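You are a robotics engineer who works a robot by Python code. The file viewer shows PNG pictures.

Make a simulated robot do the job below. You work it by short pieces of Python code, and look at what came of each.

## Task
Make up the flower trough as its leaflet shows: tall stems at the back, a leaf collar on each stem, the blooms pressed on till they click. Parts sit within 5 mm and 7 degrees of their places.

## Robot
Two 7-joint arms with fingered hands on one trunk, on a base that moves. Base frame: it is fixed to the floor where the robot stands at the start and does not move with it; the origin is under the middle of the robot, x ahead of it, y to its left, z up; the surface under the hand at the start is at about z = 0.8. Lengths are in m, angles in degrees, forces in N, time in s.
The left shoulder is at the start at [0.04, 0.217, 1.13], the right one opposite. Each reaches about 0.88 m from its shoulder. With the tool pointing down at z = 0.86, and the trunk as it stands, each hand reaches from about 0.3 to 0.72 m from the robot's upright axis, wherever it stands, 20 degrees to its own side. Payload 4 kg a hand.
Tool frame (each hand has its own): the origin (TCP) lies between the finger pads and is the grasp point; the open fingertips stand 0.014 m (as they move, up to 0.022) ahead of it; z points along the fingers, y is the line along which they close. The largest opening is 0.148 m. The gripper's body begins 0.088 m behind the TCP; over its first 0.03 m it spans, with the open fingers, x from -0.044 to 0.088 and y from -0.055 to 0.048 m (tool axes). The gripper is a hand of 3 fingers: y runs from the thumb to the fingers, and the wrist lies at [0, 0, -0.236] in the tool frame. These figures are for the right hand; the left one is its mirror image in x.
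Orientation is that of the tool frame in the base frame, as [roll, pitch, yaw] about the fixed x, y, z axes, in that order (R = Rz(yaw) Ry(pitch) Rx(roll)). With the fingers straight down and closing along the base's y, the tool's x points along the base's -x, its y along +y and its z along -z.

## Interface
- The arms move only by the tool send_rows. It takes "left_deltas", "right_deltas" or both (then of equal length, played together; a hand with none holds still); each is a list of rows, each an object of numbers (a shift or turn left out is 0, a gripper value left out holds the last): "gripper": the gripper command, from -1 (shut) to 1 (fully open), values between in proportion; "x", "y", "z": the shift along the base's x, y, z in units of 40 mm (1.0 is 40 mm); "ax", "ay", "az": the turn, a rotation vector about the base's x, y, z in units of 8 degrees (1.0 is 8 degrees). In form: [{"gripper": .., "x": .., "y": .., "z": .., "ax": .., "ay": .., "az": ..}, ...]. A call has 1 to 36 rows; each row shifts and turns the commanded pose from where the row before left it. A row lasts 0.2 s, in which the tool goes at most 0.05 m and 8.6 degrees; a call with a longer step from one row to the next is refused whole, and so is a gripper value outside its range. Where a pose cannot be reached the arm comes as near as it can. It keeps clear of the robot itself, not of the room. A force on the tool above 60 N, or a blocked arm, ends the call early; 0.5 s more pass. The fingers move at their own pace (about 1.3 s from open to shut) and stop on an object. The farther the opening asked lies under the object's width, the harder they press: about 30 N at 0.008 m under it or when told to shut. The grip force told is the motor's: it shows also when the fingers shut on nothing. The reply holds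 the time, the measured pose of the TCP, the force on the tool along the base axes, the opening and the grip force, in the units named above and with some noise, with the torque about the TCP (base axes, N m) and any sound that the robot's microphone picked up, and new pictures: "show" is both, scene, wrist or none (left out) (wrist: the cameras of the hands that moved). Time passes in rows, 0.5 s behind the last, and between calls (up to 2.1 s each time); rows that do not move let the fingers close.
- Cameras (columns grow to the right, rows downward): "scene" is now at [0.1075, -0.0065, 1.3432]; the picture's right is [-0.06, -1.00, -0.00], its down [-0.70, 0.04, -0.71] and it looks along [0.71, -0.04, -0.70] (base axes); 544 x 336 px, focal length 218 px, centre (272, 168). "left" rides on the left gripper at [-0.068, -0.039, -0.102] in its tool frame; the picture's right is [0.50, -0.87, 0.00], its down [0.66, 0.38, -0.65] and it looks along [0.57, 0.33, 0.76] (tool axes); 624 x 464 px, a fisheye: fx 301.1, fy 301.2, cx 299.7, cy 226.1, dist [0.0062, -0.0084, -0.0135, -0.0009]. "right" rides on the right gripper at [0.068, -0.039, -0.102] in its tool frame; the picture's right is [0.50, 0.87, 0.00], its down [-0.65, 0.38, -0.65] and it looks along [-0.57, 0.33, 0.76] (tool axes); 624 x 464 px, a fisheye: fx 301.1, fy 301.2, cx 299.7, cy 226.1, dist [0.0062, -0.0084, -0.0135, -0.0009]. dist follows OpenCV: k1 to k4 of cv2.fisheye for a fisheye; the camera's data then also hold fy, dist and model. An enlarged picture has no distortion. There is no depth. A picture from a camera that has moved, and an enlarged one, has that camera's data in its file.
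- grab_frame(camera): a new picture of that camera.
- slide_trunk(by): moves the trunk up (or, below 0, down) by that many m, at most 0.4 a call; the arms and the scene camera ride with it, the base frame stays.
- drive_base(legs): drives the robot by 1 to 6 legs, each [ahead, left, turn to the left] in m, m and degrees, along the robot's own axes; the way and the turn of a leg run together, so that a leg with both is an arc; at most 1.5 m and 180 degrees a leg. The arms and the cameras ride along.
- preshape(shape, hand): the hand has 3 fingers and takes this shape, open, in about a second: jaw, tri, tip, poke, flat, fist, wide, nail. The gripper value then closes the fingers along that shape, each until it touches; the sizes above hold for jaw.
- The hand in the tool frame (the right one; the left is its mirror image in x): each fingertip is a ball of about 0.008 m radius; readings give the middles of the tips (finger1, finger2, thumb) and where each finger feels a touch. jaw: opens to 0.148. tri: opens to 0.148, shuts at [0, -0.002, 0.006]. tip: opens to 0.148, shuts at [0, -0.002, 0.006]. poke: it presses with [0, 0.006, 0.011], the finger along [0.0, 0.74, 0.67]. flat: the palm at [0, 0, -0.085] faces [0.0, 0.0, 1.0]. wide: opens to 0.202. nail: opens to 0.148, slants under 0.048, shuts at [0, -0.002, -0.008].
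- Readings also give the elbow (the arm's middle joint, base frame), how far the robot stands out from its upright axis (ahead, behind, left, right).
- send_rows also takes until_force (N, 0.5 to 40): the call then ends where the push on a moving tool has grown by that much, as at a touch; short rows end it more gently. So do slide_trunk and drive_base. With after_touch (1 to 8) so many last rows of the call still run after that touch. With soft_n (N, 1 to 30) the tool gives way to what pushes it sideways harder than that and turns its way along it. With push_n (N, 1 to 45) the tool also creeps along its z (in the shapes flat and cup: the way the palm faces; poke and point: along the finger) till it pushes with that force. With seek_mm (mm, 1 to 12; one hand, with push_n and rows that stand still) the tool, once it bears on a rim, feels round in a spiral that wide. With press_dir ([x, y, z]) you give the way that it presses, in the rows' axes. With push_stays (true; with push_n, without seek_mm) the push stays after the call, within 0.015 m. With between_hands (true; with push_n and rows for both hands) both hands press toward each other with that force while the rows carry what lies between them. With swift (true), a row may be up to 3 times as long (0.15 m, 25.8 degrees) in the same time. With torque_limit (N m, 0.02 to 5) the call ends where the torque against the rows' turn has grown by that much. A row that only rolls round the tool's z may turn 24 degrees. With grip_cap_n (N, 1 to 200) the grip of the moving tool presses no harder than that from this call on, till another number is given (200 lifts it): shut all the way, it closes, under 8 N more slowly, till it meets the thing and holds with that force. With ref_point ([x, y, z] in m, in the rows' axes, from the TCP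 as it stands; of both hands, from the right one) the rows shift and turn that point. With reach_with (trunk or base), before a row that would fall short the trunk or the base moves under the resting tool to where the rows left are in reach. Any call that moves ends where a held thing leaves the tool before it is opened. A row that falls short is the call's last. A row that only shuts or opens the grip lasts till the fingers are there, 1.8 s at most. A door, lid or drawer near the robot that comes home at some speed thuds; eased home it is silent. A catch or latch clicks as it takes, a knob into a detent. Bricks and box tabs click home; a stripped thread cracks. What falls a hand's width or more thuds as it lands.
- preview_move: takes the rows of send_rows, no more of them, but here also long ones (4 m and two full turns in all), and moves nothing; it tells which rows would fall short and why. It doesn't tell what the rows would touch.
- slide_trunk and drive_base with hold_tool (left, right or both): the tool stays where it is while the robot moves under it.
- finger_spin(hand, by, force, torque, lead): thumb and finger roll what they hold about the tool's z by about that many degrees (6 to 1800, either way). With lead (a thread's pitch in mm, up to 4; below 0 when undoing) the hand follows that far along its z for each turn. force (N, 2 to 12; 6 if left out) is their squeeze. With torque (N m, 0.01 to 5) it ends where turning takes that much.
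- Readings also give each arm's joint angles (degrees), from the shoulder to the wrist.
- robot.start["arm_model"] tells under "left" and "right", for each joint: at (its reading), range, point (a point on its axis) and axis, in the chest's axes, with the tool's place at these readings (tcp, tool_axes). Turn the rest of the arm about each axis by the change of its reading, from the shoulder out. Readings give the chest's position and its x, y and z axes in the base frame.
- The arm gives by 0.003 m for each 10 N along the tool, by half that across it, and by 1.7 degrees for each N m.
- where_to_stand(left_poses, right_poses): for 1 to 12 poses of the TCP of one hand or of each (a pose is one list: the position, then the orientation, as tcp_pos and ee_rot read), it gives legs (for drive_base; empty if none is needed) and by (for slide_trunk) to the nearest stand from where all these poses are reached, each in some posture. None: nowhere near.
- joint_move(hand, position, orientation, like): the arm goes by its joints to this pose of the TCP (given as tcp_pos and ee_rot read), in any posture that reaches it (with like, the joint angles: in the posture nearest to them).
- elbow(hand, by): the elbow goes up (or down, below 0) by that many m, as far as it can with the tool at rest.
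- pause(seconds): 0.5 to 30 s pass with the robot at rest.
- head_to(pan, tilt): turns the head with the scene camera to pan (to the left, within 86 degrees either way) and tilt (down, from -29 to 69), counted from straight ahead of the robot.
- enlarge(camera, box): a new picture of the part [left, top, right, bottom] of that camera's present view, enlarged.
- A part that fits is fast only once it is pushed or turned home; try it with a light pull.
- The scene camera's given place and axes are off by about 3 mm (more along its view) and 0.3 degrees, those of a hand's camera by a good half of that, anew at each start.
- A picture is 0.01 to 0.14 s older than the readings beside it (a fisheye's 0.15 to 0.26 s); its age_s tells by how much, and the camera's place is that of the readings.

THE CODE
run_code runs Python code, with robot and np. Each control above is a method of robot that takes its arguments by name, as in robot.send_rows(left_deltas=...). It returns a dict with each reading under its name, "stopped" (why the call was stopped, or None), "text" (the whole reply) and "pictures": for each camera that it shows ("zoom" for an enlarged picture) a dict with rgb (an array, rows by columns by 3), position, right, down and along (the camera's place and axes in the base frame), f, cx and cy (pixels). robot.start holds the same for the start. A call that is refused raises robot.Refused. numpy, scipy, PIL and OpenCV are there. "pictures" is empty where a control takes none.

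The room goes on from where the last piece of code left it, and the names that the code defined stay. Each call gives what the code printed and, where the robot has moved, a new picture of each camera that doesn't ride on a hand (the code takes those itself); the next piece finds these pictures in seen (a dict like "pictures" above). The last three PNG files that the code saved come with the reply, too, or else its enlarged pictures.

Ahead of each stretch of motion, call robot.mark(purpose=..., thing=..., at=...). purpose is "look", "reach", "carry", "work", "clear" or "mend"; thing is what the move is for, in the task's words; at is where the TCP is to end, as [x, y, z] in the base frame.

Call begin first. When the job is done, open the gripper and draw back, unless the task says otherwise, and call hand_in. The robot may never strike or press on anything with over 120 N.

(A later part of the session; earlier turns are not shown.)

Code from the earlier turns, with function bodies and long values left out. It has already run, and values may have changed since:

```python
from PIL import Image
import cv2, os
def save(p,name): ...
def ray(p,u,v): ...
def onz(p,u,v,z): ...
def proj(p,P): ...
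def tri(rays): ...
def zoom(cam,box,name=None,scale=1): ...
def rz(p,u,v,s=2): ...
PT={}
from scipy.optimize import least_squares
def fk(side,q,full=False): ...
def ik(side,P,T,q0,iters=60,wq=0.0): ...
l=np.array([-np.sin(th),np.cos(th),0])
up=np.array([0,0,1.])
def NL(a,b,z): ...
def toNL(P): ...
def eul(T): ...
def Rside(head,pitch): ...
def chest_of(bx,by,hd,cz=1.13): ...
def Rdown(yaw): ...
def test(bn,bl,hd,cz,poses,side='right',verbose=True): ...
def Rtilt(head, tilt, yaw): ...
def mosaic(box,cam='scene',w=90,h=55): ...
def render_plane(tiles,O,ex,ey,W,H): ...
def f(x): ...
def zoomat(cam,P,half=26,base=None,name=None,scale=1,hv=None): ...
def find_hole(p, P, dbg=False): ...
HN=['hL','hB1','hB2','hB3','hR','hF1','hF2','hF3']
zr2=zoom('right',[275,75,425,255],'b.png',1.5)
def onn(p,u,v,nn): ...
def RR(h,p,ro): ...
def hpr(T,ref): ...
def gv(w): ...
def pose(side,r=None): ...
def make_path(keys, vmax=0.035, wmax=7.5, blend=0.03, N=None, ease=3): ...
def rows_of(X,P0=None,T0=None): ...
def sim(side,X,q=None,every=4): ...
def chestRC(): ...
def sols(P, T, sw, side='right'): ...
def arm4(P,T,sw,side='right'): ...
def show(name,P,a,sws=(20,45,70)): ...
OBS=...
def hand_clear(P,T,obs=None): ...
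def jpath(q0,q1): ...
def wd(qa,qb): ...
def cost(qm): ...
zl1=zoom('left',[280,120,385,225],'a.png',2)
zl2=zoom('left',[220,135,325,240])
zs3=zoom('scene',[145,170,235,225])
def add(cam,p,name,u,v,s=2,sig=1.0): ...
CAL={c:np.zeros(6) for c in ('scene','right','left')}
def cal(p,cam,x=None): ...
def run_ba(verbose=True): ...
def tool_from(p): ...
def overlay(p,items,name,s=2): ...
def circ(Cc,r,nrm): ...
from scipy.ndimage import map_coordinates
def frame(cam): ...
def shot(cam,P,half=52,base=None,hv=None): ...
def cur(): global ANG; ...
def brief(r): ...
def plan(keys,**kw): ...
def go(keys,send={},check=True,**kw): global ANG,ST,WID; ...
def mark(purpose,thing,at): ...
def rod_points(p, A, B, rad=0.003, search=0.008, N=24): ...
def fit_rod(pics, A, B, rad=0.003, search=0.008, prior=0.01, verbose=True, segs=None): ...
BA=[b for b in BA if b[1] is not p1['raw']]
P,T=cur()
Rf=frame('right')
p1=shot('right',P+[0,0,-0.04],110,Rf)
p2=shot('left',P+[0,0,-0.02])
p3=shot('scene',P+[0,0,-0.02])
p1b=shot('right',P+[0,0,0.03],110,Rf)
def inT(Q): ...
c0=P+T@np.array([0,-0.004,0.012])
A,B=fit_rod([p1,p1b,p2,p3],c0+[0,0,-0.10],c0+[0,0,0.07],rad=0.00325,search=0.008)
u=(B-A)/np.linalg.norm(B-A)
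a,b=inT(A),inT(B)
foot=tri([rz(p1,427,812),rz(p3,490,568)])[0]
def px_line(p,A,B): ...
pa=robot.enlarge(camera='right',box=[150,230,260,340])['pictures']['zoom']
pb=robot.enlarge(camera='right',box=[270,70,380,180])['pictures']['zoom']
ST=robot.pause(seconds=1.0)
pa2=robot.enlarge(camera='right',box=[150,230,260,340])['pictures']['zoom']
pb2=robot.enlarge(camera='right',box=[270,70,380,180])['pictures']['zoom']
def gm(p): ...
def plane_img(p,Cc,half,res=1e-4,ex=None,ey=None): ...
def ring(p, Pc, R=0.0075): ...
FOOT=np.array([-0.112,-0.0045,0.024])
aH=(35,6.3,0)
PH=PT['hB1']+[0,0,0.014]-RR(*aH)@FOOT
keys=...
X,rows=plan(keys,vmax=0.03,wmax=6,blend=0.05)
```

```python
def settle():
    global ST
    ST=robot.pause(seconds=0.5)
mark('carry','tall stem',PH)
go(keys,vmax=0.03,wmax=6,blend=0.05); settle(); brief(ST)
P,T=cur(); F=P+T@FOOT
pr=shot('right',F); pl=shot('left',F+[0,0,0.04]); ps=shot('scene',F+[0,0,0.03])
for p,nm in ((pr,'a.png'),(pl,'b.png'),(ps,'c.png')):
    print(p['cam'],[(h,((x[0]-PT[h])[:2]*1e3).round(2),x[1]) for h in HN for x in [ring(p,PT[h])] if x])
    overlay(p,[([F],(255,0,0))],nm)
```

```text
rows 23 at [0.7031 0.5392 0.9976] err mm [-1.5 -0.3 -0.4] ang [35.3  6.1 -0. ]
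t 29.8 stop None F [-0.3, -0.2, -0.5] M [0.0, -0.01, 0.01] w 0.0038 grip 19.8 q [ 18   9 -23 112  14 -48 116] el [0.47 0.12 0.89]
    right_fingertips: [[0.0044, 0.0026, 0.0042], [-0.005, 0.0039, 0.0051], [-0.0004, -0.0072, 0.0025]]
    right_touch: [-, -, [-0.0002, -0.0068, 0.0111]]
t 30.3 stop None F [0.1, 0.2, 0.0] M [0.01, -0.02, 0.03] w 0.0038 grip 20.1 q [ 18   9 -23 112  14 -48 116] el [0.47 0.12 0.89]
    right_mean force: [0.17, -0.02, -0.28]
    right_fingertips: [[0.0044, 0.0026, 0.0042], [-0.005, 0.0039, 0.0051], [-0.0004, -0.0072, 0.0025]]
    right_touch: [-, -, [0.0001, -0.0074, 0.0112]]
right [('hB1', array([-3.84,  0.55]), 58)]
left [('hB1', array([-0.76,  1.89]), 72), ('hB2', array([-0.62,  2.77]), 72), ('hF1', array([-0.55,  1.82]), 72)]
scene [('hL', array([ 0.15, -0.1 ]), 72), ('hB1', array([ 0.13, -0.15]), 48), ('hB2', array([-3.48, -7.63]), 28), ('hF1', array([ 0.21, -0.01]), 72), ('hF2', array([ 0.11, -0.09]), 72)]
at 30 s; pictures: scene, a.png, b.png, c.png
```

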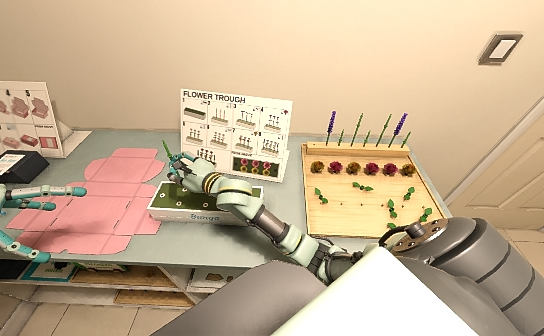

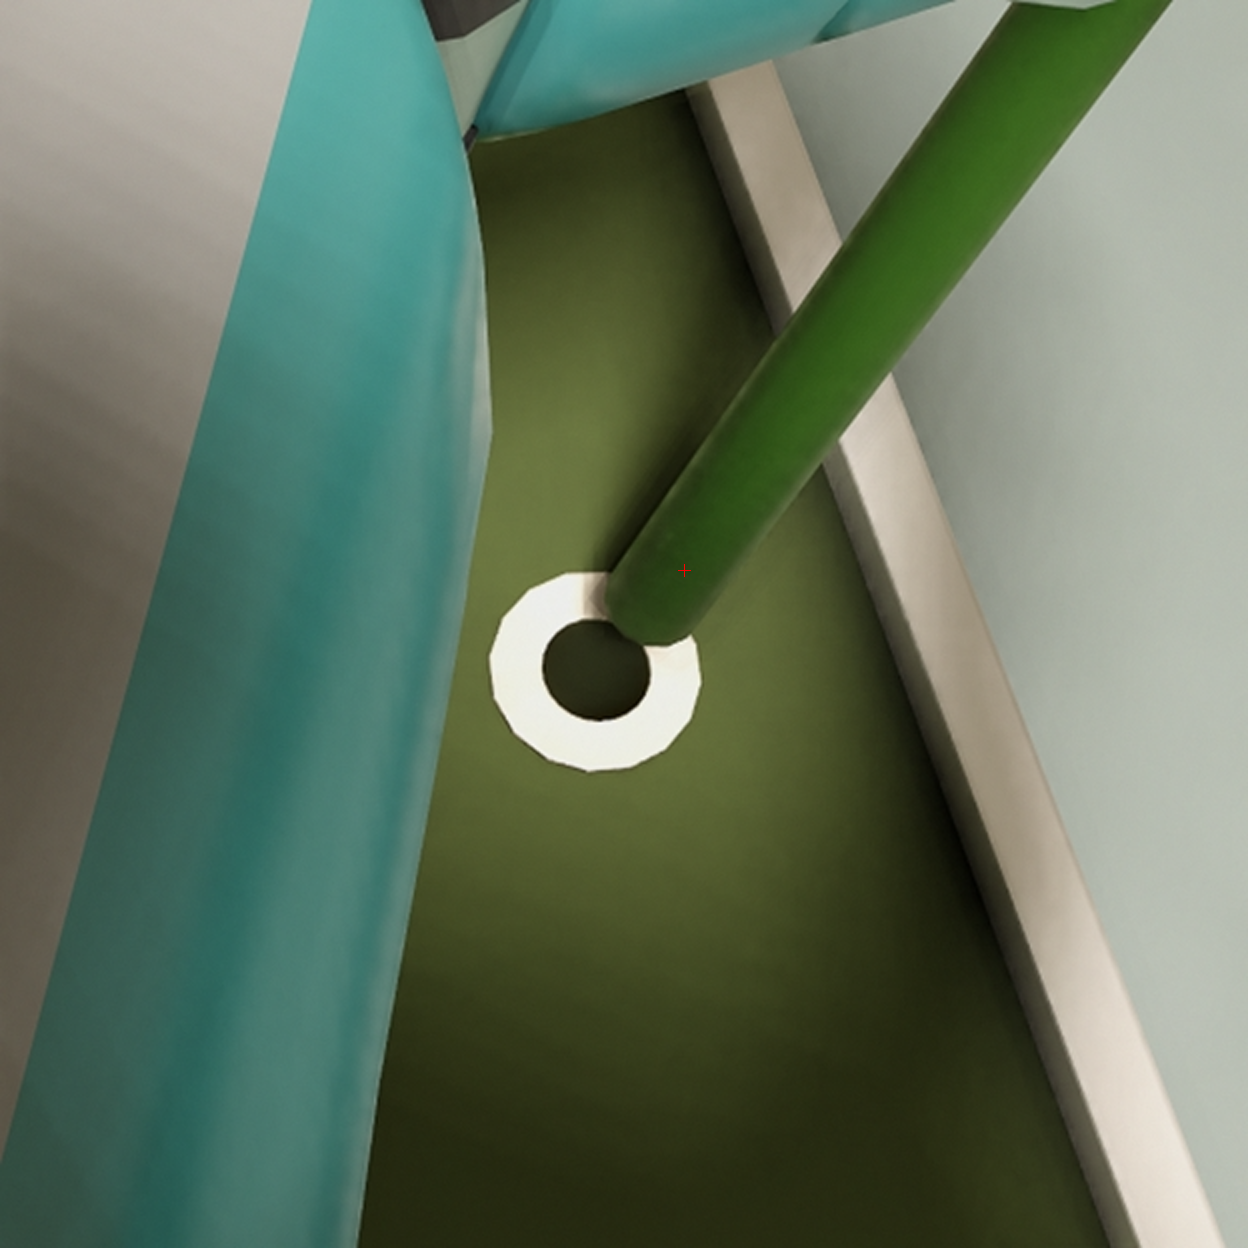

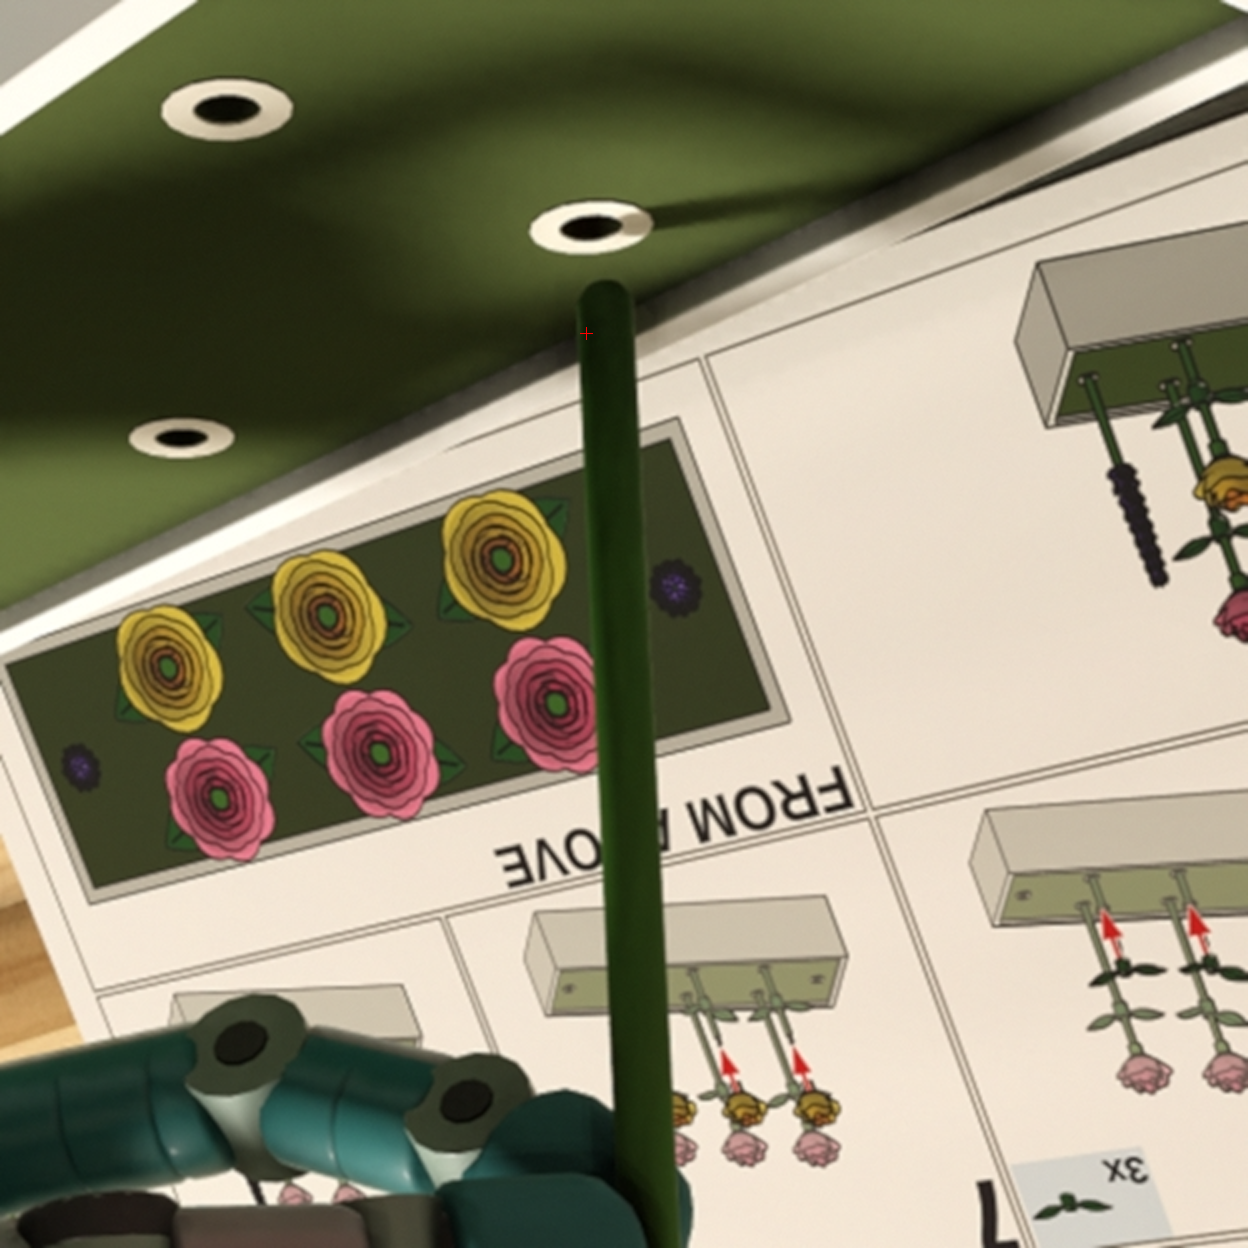

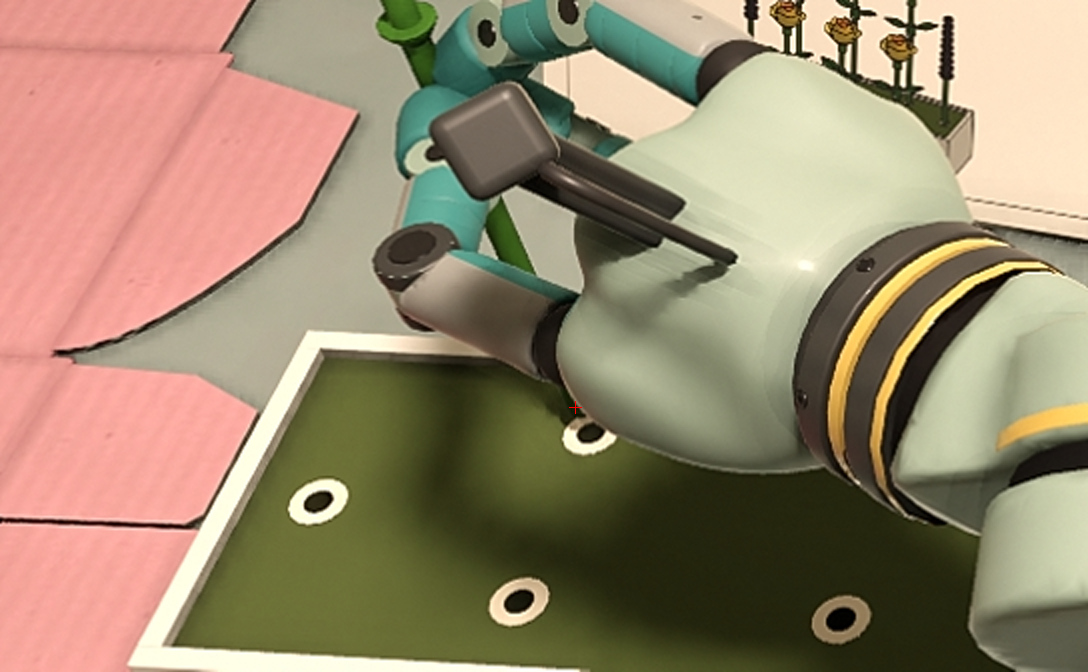

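```python
def add_rings(p,names=HN,sig=0.3,minpts=45):
    out=[]
    for h in names:
        x=ring(p,PT[h])
        if x and x[1]>=minpts: BA.append((p['cam'],p['raw'],proj(p,x[0]),h,sig)); out.append((h,((x[0]-PT[h])[:2]*1e3).round(2),x[1]))
    print(p['cam'],out)
Rf=frame('right'); save(Rf,'a.png')
add_rings(pr,['hB1'],0.5); add_rings(pl); add_rings(ps,['hL','hF1','hF2','hB1'])
for h in ('hL','hF1','hB2','hF2'):
    print(h,proj(Rf,PT[h]).round()); add_rings(shot('right',PT[h],52,Rf),[h],0.5)
add_rings(shot('left',PT['hF3'])); add_rings(shot('left',PT['hL']),['hL'])
BA=[b if not(b[1] is zl1 or b[1] is zl2) else (*b[:4],2.0) for b in BA]
add('right',p1['raw'],'s1f',385,866); add('scene',p3['raw'],'s1f',481,620)
s=run_ba()
res=s.fun[:-18].reshape(-1,2)
for b,r_ in zip(BA,res):
    if np.abs(r_).max()>2.5: print(b[0],b[3],r_,b[4],b[1]['position'])
```

```text
right [('hB1', array([-3.84,  0.55]), 58)]
left [('hB1', array([-0.76,  1.89]), 72), ('hB2', array([-0.62,  2.77]), 72), ('hF1', array([-0.55,  1.82]), 72)]
scene [('hL', array([ 0.15, -0.1 ]), 72), ('hF1', array([ 0.21, -0.01]), 72), ('hF2', array([ 0.11, -0.09]), 72), ('hB1', array([ 0.13, -0.15]), 48)]
hL [161. 231.]
right []
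hF1 [145. 311.]
right []
hB2 [258. 401.]
right []
hF2 [186. 428.]
right []
left [('hB3', array([-0.28,  3.42]), 72), ('hR', array([0.01, 4.16]), 72), ('hF2', array([-0.44,  2.36]), 72), ('hF3', array([-0.03,  3.4 ]), 72)]
left [('hL', array([-0.78,  1.39]), 72)]
scene [-4.86  1.75 -3.07] [ 0.207  0.355 -0.032] sd [0.91 0.82 0.38]
right [ 0.99  0.97 -3.06] [0.047 0.077 0.077] sd [0.65 0.48 0.5 ]
left [-0.04 -0.29  1.55] [-0.011 -0.017  0.145] sd [0.79 1.01 0.78]
rms 0.9819287717700693 max 3.9258169342450913
hB1 [0.7059 0.5515 0.8685] [0.45 0.24 0.77]
hB2 [0.7046 0.4666 0.8678] [0.42 0.23 0.74]
hB3 [0.7032 0.3816 0.8672] [0.4  0.21 0.72]
hF1 [0.6499 0.5524 0.8685] [0.42 0.25 0.73]
hF2 [0.6486 0.4675 0.8679] [0.4  0.23 0.7 ]
hF3 [0.6472 0.3825 0.8672] [0.38 0.21 0.7 ]
hL [0.679  0.6169 0.869 ] [0.47 0.28 0.79]
hR [0.6741 0.3171 0.8667] [0.38 0.2  0.7 ]
s1b [0.9762 0.0938 0.96  ] [2.01 0.94 1.28]
s1f [0.9808 0.0943 0.8527] [0.68 0.51 1.23]
s2f [0.9809 0.0418 0.8529] [1.52 1.06 1.82]
s3b [ 0.9809 -0.0102  0.8803] [1.44 1.13 1.6 ]
s3f [ 0.9803 -0.0102  0.8526] [1.44 1.14 1.66]
s4b [ 0.9787 -0.0614  0.9565] [2.39 2.32 2.5 ]
s4f [ 0.9791 -0.0617  0.8537] [1.37 1.28 1.59]
s5b [ 0.9783 -0.1133  0.8822] [2.02 2.48 2.8 ]
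s5f [ 0.9768 -0.1118  0.8564] [1.35 1.78 1.72]
s6b [ 0.9787 -0.1644  0.9578] [0.68 1.37 0.66]
s6f [ 0.9762 -0.1635  0.8557] [1.81 2.62 2.79]
s7f [ 0.9766 -0.2151  0.8549] [1.66 2.99 2.89]
right hL [ 1.0768 -3.7419] 0.3 [ 0.6689 -0.0988  1.3443]
right hB1 [ 1.1815 -2.8926] 0.3 [ 0.6689 -0.0988  1.3443]
right hF1 [ 0.801  -2.9693] 0.3 [ 0.6689 -0.0988  1.3443]
scene s1b [ 3.3708 -2.5666] 1.0 [0.3375 0.1277 1.4411]
scene s6b [-0.1491 -2.9414] 1.0 [0.3375 0.1277 1.4411]
right s1f [-3.9258  2.2085] 1.0 [ 0.7882 -0.1861  1.0363]
right s3f [-2.873  1.647] 1.0 [ 0.7882 -0.1861  1.0363]
right s3b [-2.7135  1.4807] 1.0 [ 0.7882 -0.1861  1.0363]
right s4f [-2.5023  1.9109] 1.0 [ 0.7882 -0.1861  1.0363]
right s5f [-0.5926  2.6763] 1.0 [ 0.7882 -0.1861  1.0363]
at 30 s; pictures: a.png
```

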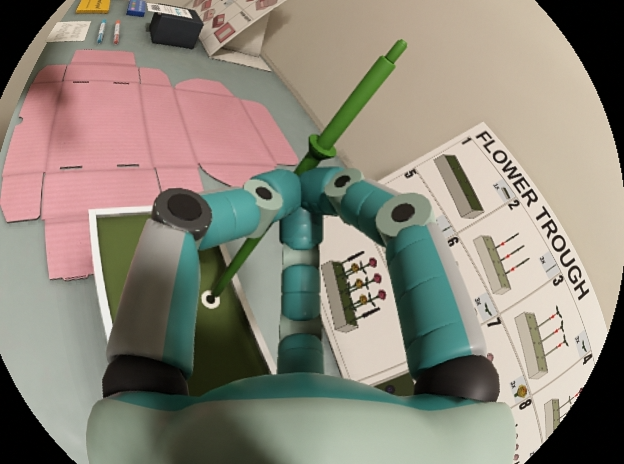

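```python
def run_ba2():
    names=sorted({b[3] for b in BA}); cams=['scene','right','left']
    vk=sorted({(b[0],)+tuple(np.round(b[1]['position'],4)) for b in BA}); vi={k:i for i,k in enumerate(vk)}
    nv=len(vk); o=18+6*nv
    x0=np.r_[np.concatenate([CAL[c] for c in cams]),np.zeros(6*nv),np.concatenate([PT[k] for k in names])]
    ix={k:o+3*i for i,k in enumerate(names)}
    pri=np.r_[[.003,.003,.005]+[np.radians(.3)]*3,[.0005,.0006,.0008]+[np.radians(.17)]*3,[.0017,.0017,.0025]+[np.radians(.17)]*3]
    mean=np.zeros(18); mean[6:9]=[0.0001,0.0011,-0.0037]
    pv=np.concatenate([([.0002]*3+[np.radians(.02)]*3) if k[0]=='scene' else ([.001]*3+[np.radians(.12)]*3) for k in vk])
    def f(x):
        cache={}; r=[]
        for cam,p,q,k,sg in BA:
            if id(p) not in cache: cache[id(p)]=cal(p,cam,x[6*cams.index(cam):][:6]+x[18+6*vi[(cam,)+tuple(np.round(p['position'],4))]:][:6])
            r.append((proj(cache[id(p)],x[ix[k]:ix[k]+3])-q)/sg)
        return np.r_[np.concatenate(r),(x[:18]-mean)/pri,x[18:o]/pv]
    s=least_squares(f,x0,x_scale=1e-3,loss='soft_l1',max_nfev=15)
    for i,c in enumerate(cams): CAL[c]=s.x[6*i:6*i+6]; print(c,(CAL[c][:3]*1e3).round(2),np.degrees(CAL[c][3:]).round(3))
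    for k in vk: print(k[0],np.array(k[1:]),(s.x[18+6*vi[k]:][:3]*1e3).round(2),np.degrees(s.x[21+6*vi[k]:][:3]).round(2))
    for k in names: PT[k]=s.x[ix[k]:ix[k]+3]; print(k,toNL(PT[k]),end='; ')
    print('rms',np.sqrt(np.mean(s.fun[:2*len(BA)]**2)))
run_ba2()
def anchor(p,h,others=()):
    # shift the camera across its ray so that the seen ring falls on the model's hole
    ds=[]
    for k in (h,)+tuple(others):
        x=ring(p,PT[k])
        if x and x[1]>=40 and np.linalg.norm(x[0]-PT[k])<0.007:
            d=PT[k]-x[0]; v=x[0]-p['position']; v/=np.linalg.norm(v); ds.append(d-v*(d@v))
            if k==h: break
    if not ds: return None
    q=dict(p); q['shift']=np.mean(ds,0); q['position']=p['position']+q['shift']; return q
pr,pl,ps=[cal(p['raw'],p['cam']) for p in (pr,pl,ps)]
ar,al_,as_=[anchor(p,'hB1') for p in (pr,pl,ps)]; print([(a['shift']*1e3).round(2) for a in (ar,al_,as_)])
A,B=fit_rod([ar,al_],F+[0,0,0.002],F+[0,0,0.085],rad=0.00325,search=0.007)
u=(B-A)/np.linalg.norm(B-A); X0=A+u*(PT['hB1'][2]-A[2])/u[2]; print('tilt',np.degrees(u[:2]),'offset at hole mm',(X0-PT['hB1'])*1e3)
print('foot',(tri([rz(ar,652,605),rz(al_,605,288)])[0]-PT['hB1'])*1e3)
overlay(ar,[([X0,B],(255,0,0))],'a.png');overlay(al_,[([X0,B],(255,0,0))],'b.png');overlay(as_,[([X0,B+u*0.07],(255,0,0))],'c.png');
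```

```text
scene [-2.78  1.33 -3.25] [ 0.195  0.238 -0.011]
right [ 0.62  1.37 -3.12] [0.072 0.074 0.043]
left [ 0.05 -0.33  1.06] [-0.028 -0.03   0.121]
left [0.7084 0.6273 1.0515] [ 0.13  0.21 -0.18] [-0.04 -0.02 -0.  ]
left [0.709  0.6266 1.0525] [-0.09 -0.27  0.17] [0.03 0.01 0.  ]
right [ 0.3518 -0.3532  1.2436] [0.42 0.57 0.29] [-0.   -0.02  0.  ]
right [ 0.6689 -0.0988  1.3443] [ 0.33 -0.07  0.43] [ 0.04  0.01 -0.03]
right [0.7501 0.229  1.0758] [ 0.71 -0.3   0.27] [ 0.01  0.02 -0.  ]
right [ 0.7882 -0.1861  1.0363] [-1.09  0.67 -0.71] [-0.03 -0.02  0.01]
right [ 0.8671 -0.2042  1.0795] [ 0.62 -0.13  0.21] [ 0.01  0.02 -0.  ]
scene [ 0.1075 -0.0065  1.3432] [0.04 0.04 0.05] [-0.01  0.01  0.  ]
scene [0.3362 0.129  1.4409] [-0.   -0.03 -0.05] [ 0. -0.  0.]
scene [0.3367 0.1291 1.4409] [ 0.03 -0.01 -0.01] [ 0.    0.01 -0.  ]
scene [0.3367 0.1308 1.4408] [-0.02  0.01 -0.02] [-0. -0. -0.]
scene [0.3368 0.1289 1.4412] [ 0.  0. -0.] [-0.  0.  0.]
scene [0.3375 0.1277 1.4411] [ 0.03 -0.03 -0.06] [ 0.01 -0.   -0.  ]
scene [0.3407 0.17   1.4435] [-0.06  0.02  0.09] [-0.   -0.01 -0.  ]
hB1 [0.7062 0.5513 0.8689]; hB2 [0.7047 0.4662 0.8683]; hB3 [0.7033 0.3811 0.8678]; hF1 [0.6501 0.5521 0.8688]; hF2 [0.6487 0.4671 0.8683]; hF3 [0.6472 0.382  0.8678]; hL [0.6792 0.6168 0.8692]; hR [0.6741 0.3165 0.8673]; s1b [0.9766 0.0945 0.9584]; s1f [0.9808 0.0941 0.8527]; s2f [0.9804 0.0419 0.8526]; s3b [ 0.9808 -0.0103  0.8802]; s3f [ 0.98   -0.0102  0.8526]; s4b [ 0.9789 -0.0614  0.9566]; s4f [ 0.979  -0.0617  0.8536]; s5b [ 0.9787 -0.1133  0.8823]; s5f [ 0.9774 -0.112   0.8555]; s6b [ 0.9782 -0.1648  0.9566]; s6f [ 0.9766 -0.1635  0.8558]; s7f [ 0.9771 -0.2152  0.855 ]; rms 0.32015172812418824
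[array([ 0.79, -0.24,  0.37]), array([ 0.02, -0.21,  0.43]), array([-0.02,  0.13,  0.01])]
    right 19 res mm -0.00 +- 0.08 rad 3.43
    left 24 res mm 0.01 +- 0.05 rad 3.24
tilt [ 0.1804 -0.4416] offset at hole mm [1.2312 0.2797 0.    ]
foot [1.7294 0.0091 7.9794]
at 30 s; pictures: a.png, b.png, c.png
```

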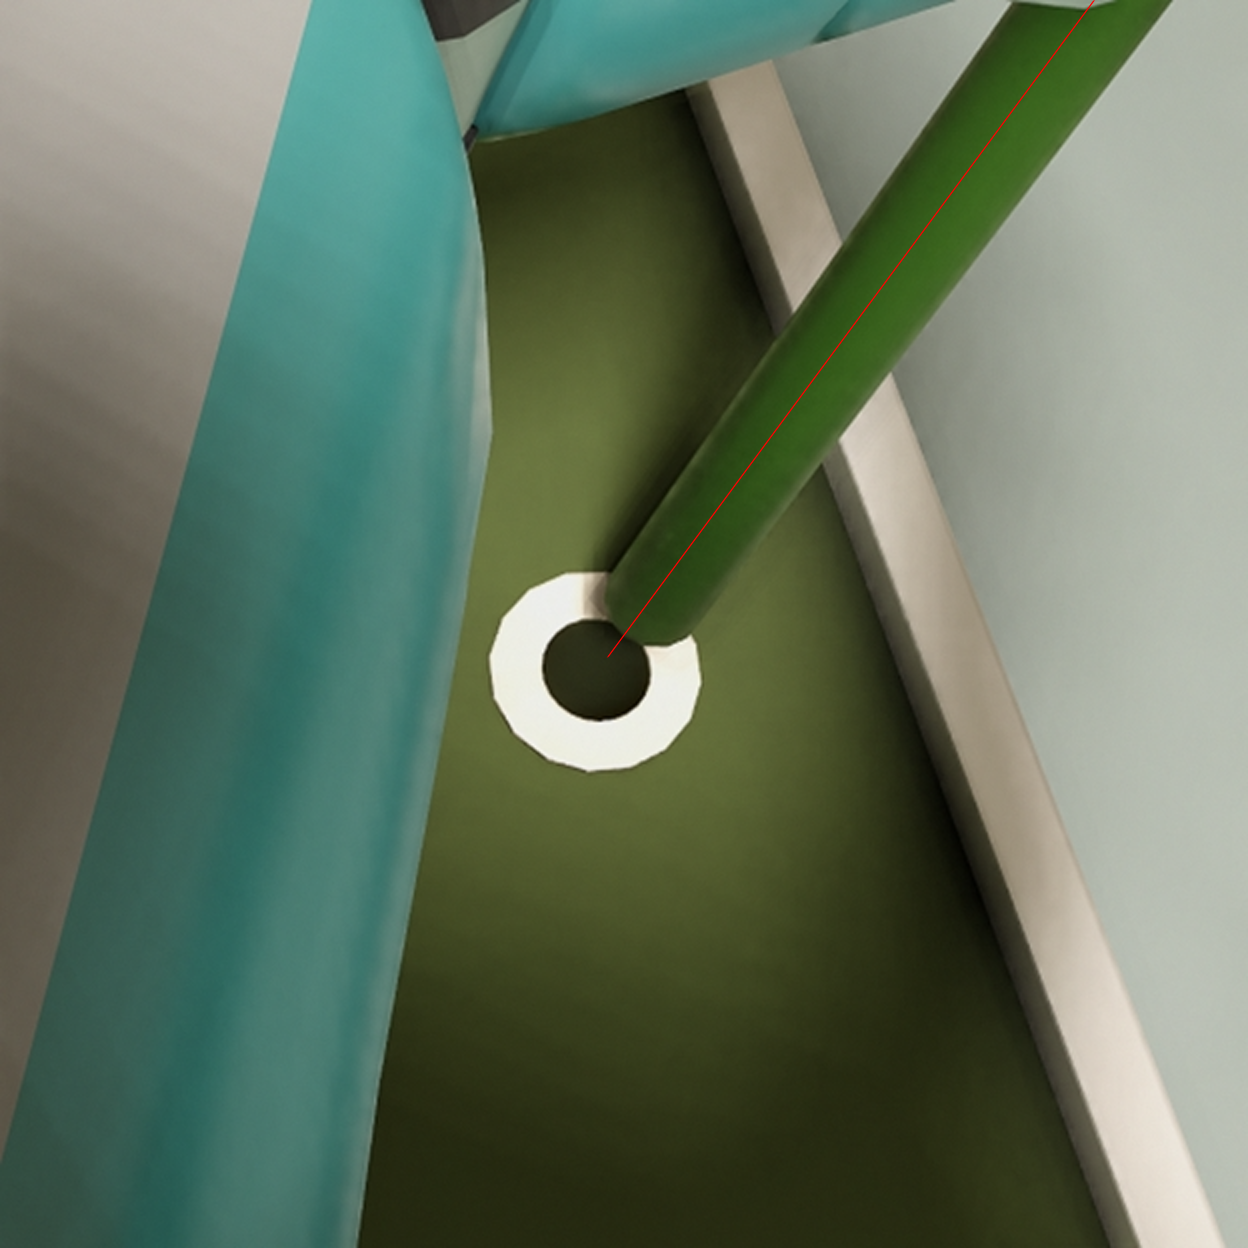

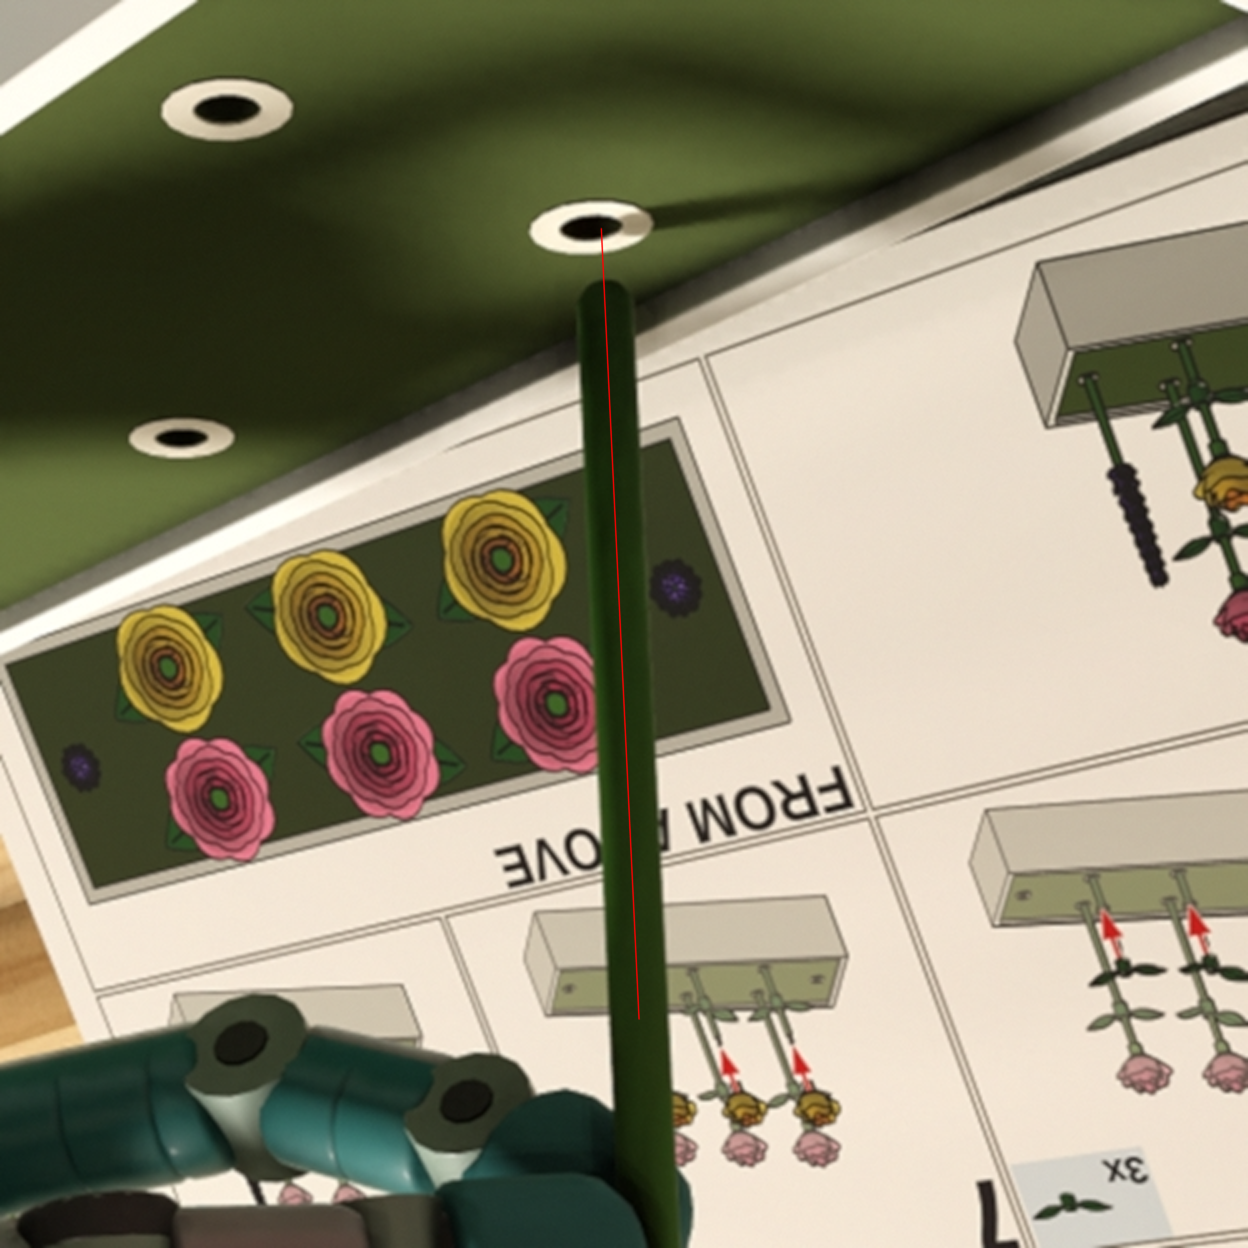

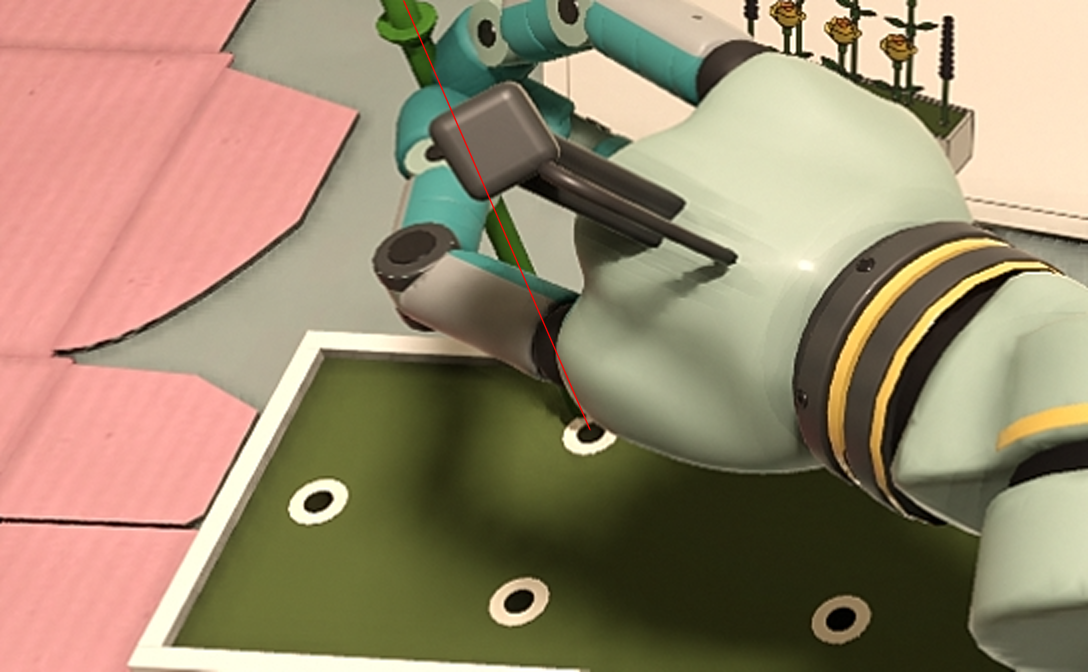

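```python
def meas_stem(h,zlo=0.016,zhi=0.09,guess=None,tilt=(0,0),others=(),pic=True,rad=0.0033,search=0.006):
    H=PT[h]; g=H if guess is None else guess; u0=np.array([tilt[0],tilt[1],1.])
    pr=shot('right',H+[0,0,0.02]); pl=shot('left',H+[0,0,0.045])
    ar,al_=anchor(pr,h,others),anchor(pl,h,others)
    print('   anchors',[None if a is None else (a['shift']*1e3).round(2) for a in (ar,al_)])
    ar=ar or pr; al_=al_ or pl
    A,B=fit_rod([ar,al_],g+u0*zlo,g+u0*zhi,rad=rad,search=search)
    u=(B-A)/np.linalg.norm(B-A); X0=A+u*(H[2]-A[2])/u[2]
    print('   tilt deg',np.degrees(u[:2]).round(2),'offset at hole mm',((X0-H)*1e3).round(2))
    if pic:
        i1=overlay(ar,[([X0,B],(255,0,0))],None,1); i2=overlay(al_,[([X0,B],(255,0,0))],None,1)
        Image.fromarray(np.hstack([i1,i2[::-1,::-1]])).save('a.png')
    return X0-H,u,(ar,al_)
def nudge(d,n_=2,still=2,**send):
    global ST
    d=np.array(d,float)/n_/0.04
    rows=[dict(x=float(d[0]),y=float(d[1]),z=float(d[2])) for _ in range(n_)]+[dict() for _ in range(still)]
    P0,_=cur(); ST=robot.send_rows(right_deltas=rows,**send); P1,_=cur(); print('moved mm',((P1-P0)*1e3).round(2),'z',round(P1[2],4)); brief(ST); return P1-P0
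mark('work','tall stem',P+[-0.0012,-0.0003,-0.048])
nudge([-0.0013,-0.0002,-0.005])
off,u,_=meas_stem('hB1')
```

```text
moved mm [-1.27 -0.8  -4.42] z 0.9928
t 31.1 stop None F [-0.4, -0.2, -0.4] M [0.01, -0.02, -0.04] w 0.0038 grip 20.0 q [ 17   9 -23 111  14 -47 116] el [0.46 0.12 0.89]
    right_mean force: [-0.01, 0.31, -0.2]
    right_fingertips: [[0.0044, 0.0026, 0.0042], [-0.005, 0.0039, 0.0051], [-0.0004, -0.0072, 0.0025]]
    right_touch: [-, -, [0.0007, -0.007, 0.0111]]
   anchors [array([0.18, 0.27, 0.14]), array([-0.12, -0.21,  0.32])]
    right 20 res mm 0.01 +- 0.12 rad 3.44
    left 24 res mm 0.00 +- 0.06 rad 3.22
   tilt deg [ 0.24 -0.49] offset at hole mm [-0.18  0.11  0.  ]
at 31 s; pictures: scene, a.png
```

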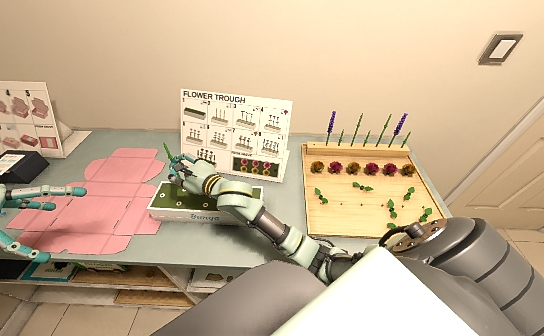

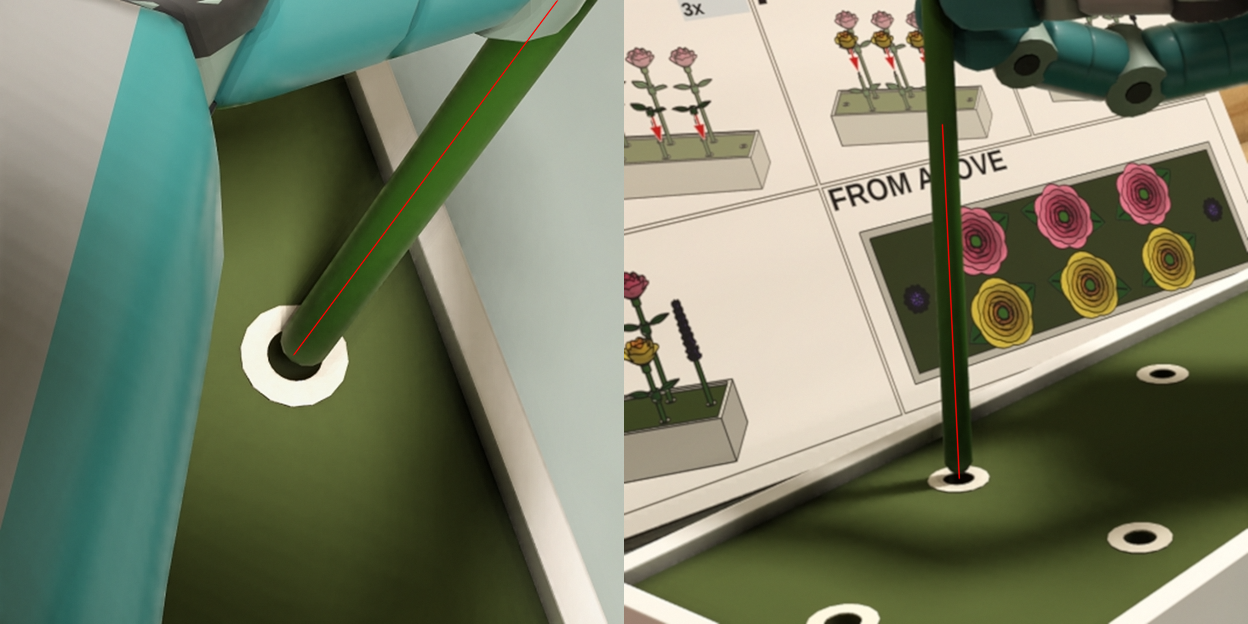

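```python
Z0=cur()[0][2]
nudge([0,0,-0.048],16,0,until_force=3.0)
off,u,_=meas_stem('hB1',0.006,0.05)
```

```text
moved mm [  2.53   0.84 -40.33] z 0.9525
t 34.7 stop stopped in row 16 (right hand): the force on the tool changed by as much as was asked; the commanded pose now lies on the row's line, as far along as the tool got F [0.3, -0.2, 1.3] M [0.08, -0.03, 0.06] w 0.0038 grip 20.0 q [ 15   9 -23 106  10 -38 113] el [0.45 0.11 0.89]
    right_fingertips: [[0.0044, 0.0026, 0.0042], [-0.005, 0.0039, 0.0051], [-0.0004, -0.0072, 0.0025]]
    right_touch: [-, -, [-0.0009, -0.0065, 0.0109]]
    stopped in row 16 (right hand): the force on the tool changed by as much as was asked; the commanded pose now lies on the row's line, as far along as the tool got
   anchors [array([-0.05, -0.47, -0.13]), array([-0.14, -0.25,  0.39])]
    right 18 res mm -0.00 +- 0.07 rad 3.49
    left 24 res mm 0.00 +- 0.12 rad 3.21
   tilt deg [ 0.94 -0.88] offset at hole mm [0.31 0.09 0.  ]
at 35 s; pictures: scene, a.png
```

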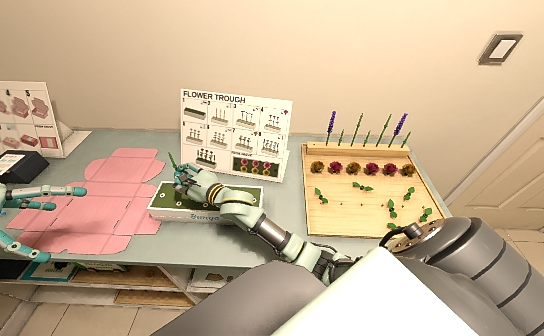

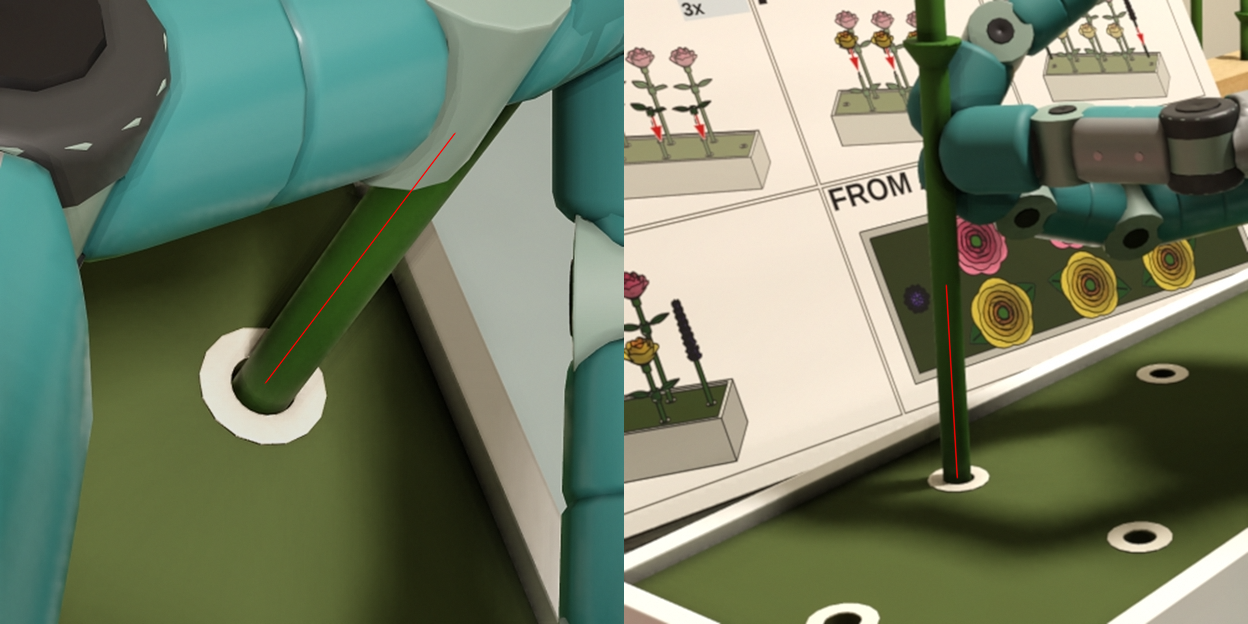

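```python
def bead_z(p,Q,zlo,zhi):
    # height of the widest place (bead) of the stem through Q, from a side picture
    best=None; im=np.asarray(p['rgb']).astype(np.float32)+2; g=((im[...,1]>1.28*im[...,0])&(im[...,1]>1.6*im[...,2])).astype(np.float32)
    v=Q-p['position']; sd=np.cross(v,up); sd/=np.linalg.norm(sd); zs=np.arange(zlo,zhi,0.0001); ws=[]
    for z in zs:
        uv=np.array([proj(p,np.r_[Q[:2],z]+sd*s) for s in (-0.012,0.012)]); t=np.linspace(0,1,121)[:,None]; xy=uv[0]*(1-t)+uv[1]*t
        ws.append(map_coordinates(g,[xy[:,1],xy[:,0]],order=1).sum()*0.2)
    ws=np.array(ws); m=ws>ws.max()-0.7; return zs[m].mean(),ws.max()
print('bead',bead_z(_[1],PT['hB1'],0.96,0.995))
nudge([-0.001,0.0005,-0.010],8,0,until_force=12.0)
off,u,_=meas_stem('hB1',0.006,0.05); print('bead',bead_z(_[1],PT['hB1'],0.96,0.995))
```

```text
bead (np.float64(0.9777999999999979), np.float32(12.682022))
moved mm [-2.12  0.29 -2.27] z 0.9502
t 36.9 stop None F [0.1, -0.6, 12.3] M [0.06, -0.05, 0.0] w 0.0035 grip 20.1 q [ 14   8 -23 105   9 -35 112] el [0.44 0.11 0.88]
    right_fingertips: [[0.0056, 0.0029, 0.0057], [-0.0039, 0.0044, 0.0055], [-0.0004, -0.0072, 0.0025]]
    right_touch: [-, -, [0.002, -0.0067, 0.0115]]
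   anchors [array([0.76, 0.45, 0.62]), array([-0.17, -0.26,  0.39])]
    right 17 res mm -0.01 +- 0.07 rad 3.50
    left 24 res mm 0.00 +- 0.12 rad 3.22
   tilt deg [0.27 0.01] offset at hole mm [0.03 0.32 0.  ]
bead (np.float64(0.977449999999998), np.float32(12.703664))
at 37 s; pictures: scene, a.png
```

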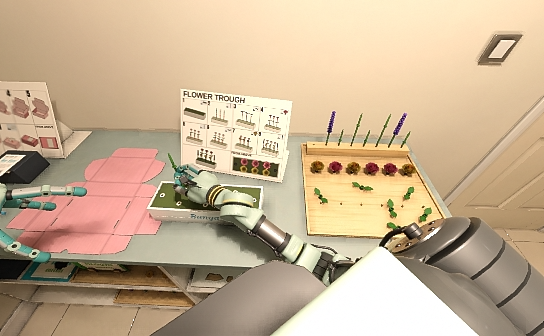

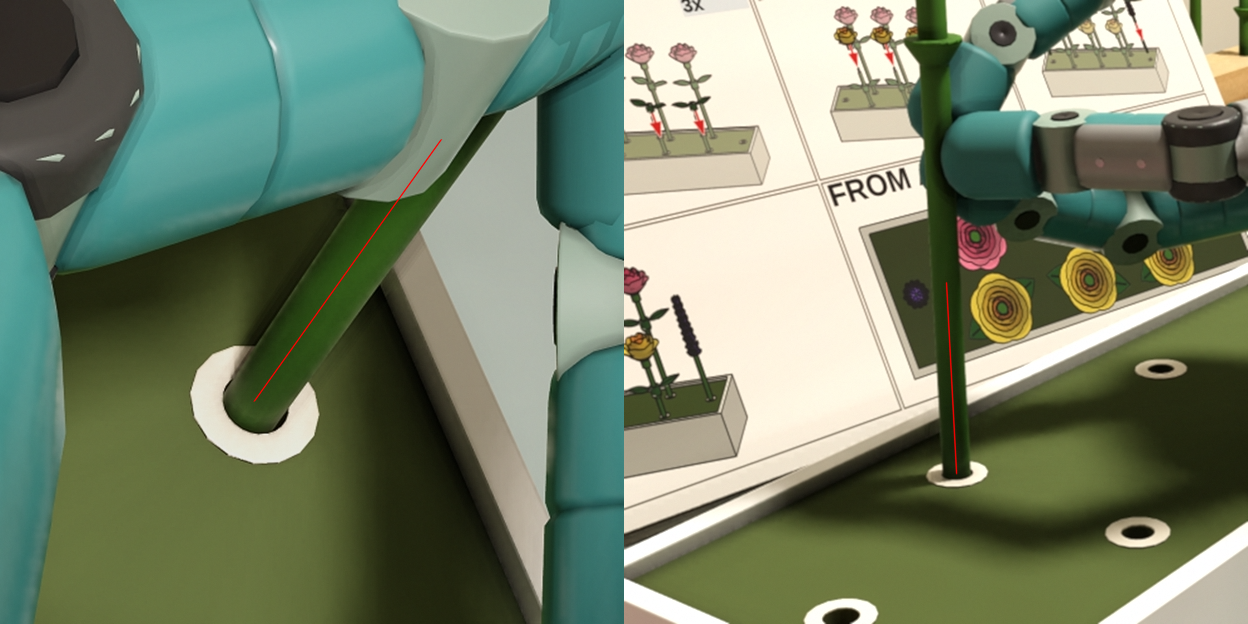

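```python
nudge([0,0,0.0115],4,3)
off,u,_=meas_stem('hB1',0.006,0.05); print('bead',bead_z(_[1],PT['hB1'],0.96,0.995))
```

```text
moved mm [1.5  1.34 3.97] z 0.9542
t 38.4 stop None F [0.2, 0.4, -1.3] M [-0.06, 0.01, 0.02] w 0.0035 grip 20.0 q [ 15   8 -23 106  10 -38 112] el [0.45 0.11 0.89]
    right_mean force: [-0.18, -0.68, -0.12]
    right_fingertips: [[0.0056, 0.0029, 0.0057], [-0.0039, 0.0044, 0.0055], [-0.0004, -0.0072, 0.0025]]
    right_touch: [-, -, [0.0025, -0.0075, 0.0112]]
   anchors [array([-0.25, -0.71, -0.31]), array([-0.08, -0.26,  0.45])]
    right 18 res mm -0.01 +- 0.06 rad 3.50
    left 24 res mm 0.00 +- 0.07 rad 3.19
   tilt deg [0.87 0.09] offset at hole mm [-0.07  0.62  0.  ]
bead (np.float64(0.9810499999999976), np.float32(12.670674))
at 38 s; pictures: scene, a.png
```

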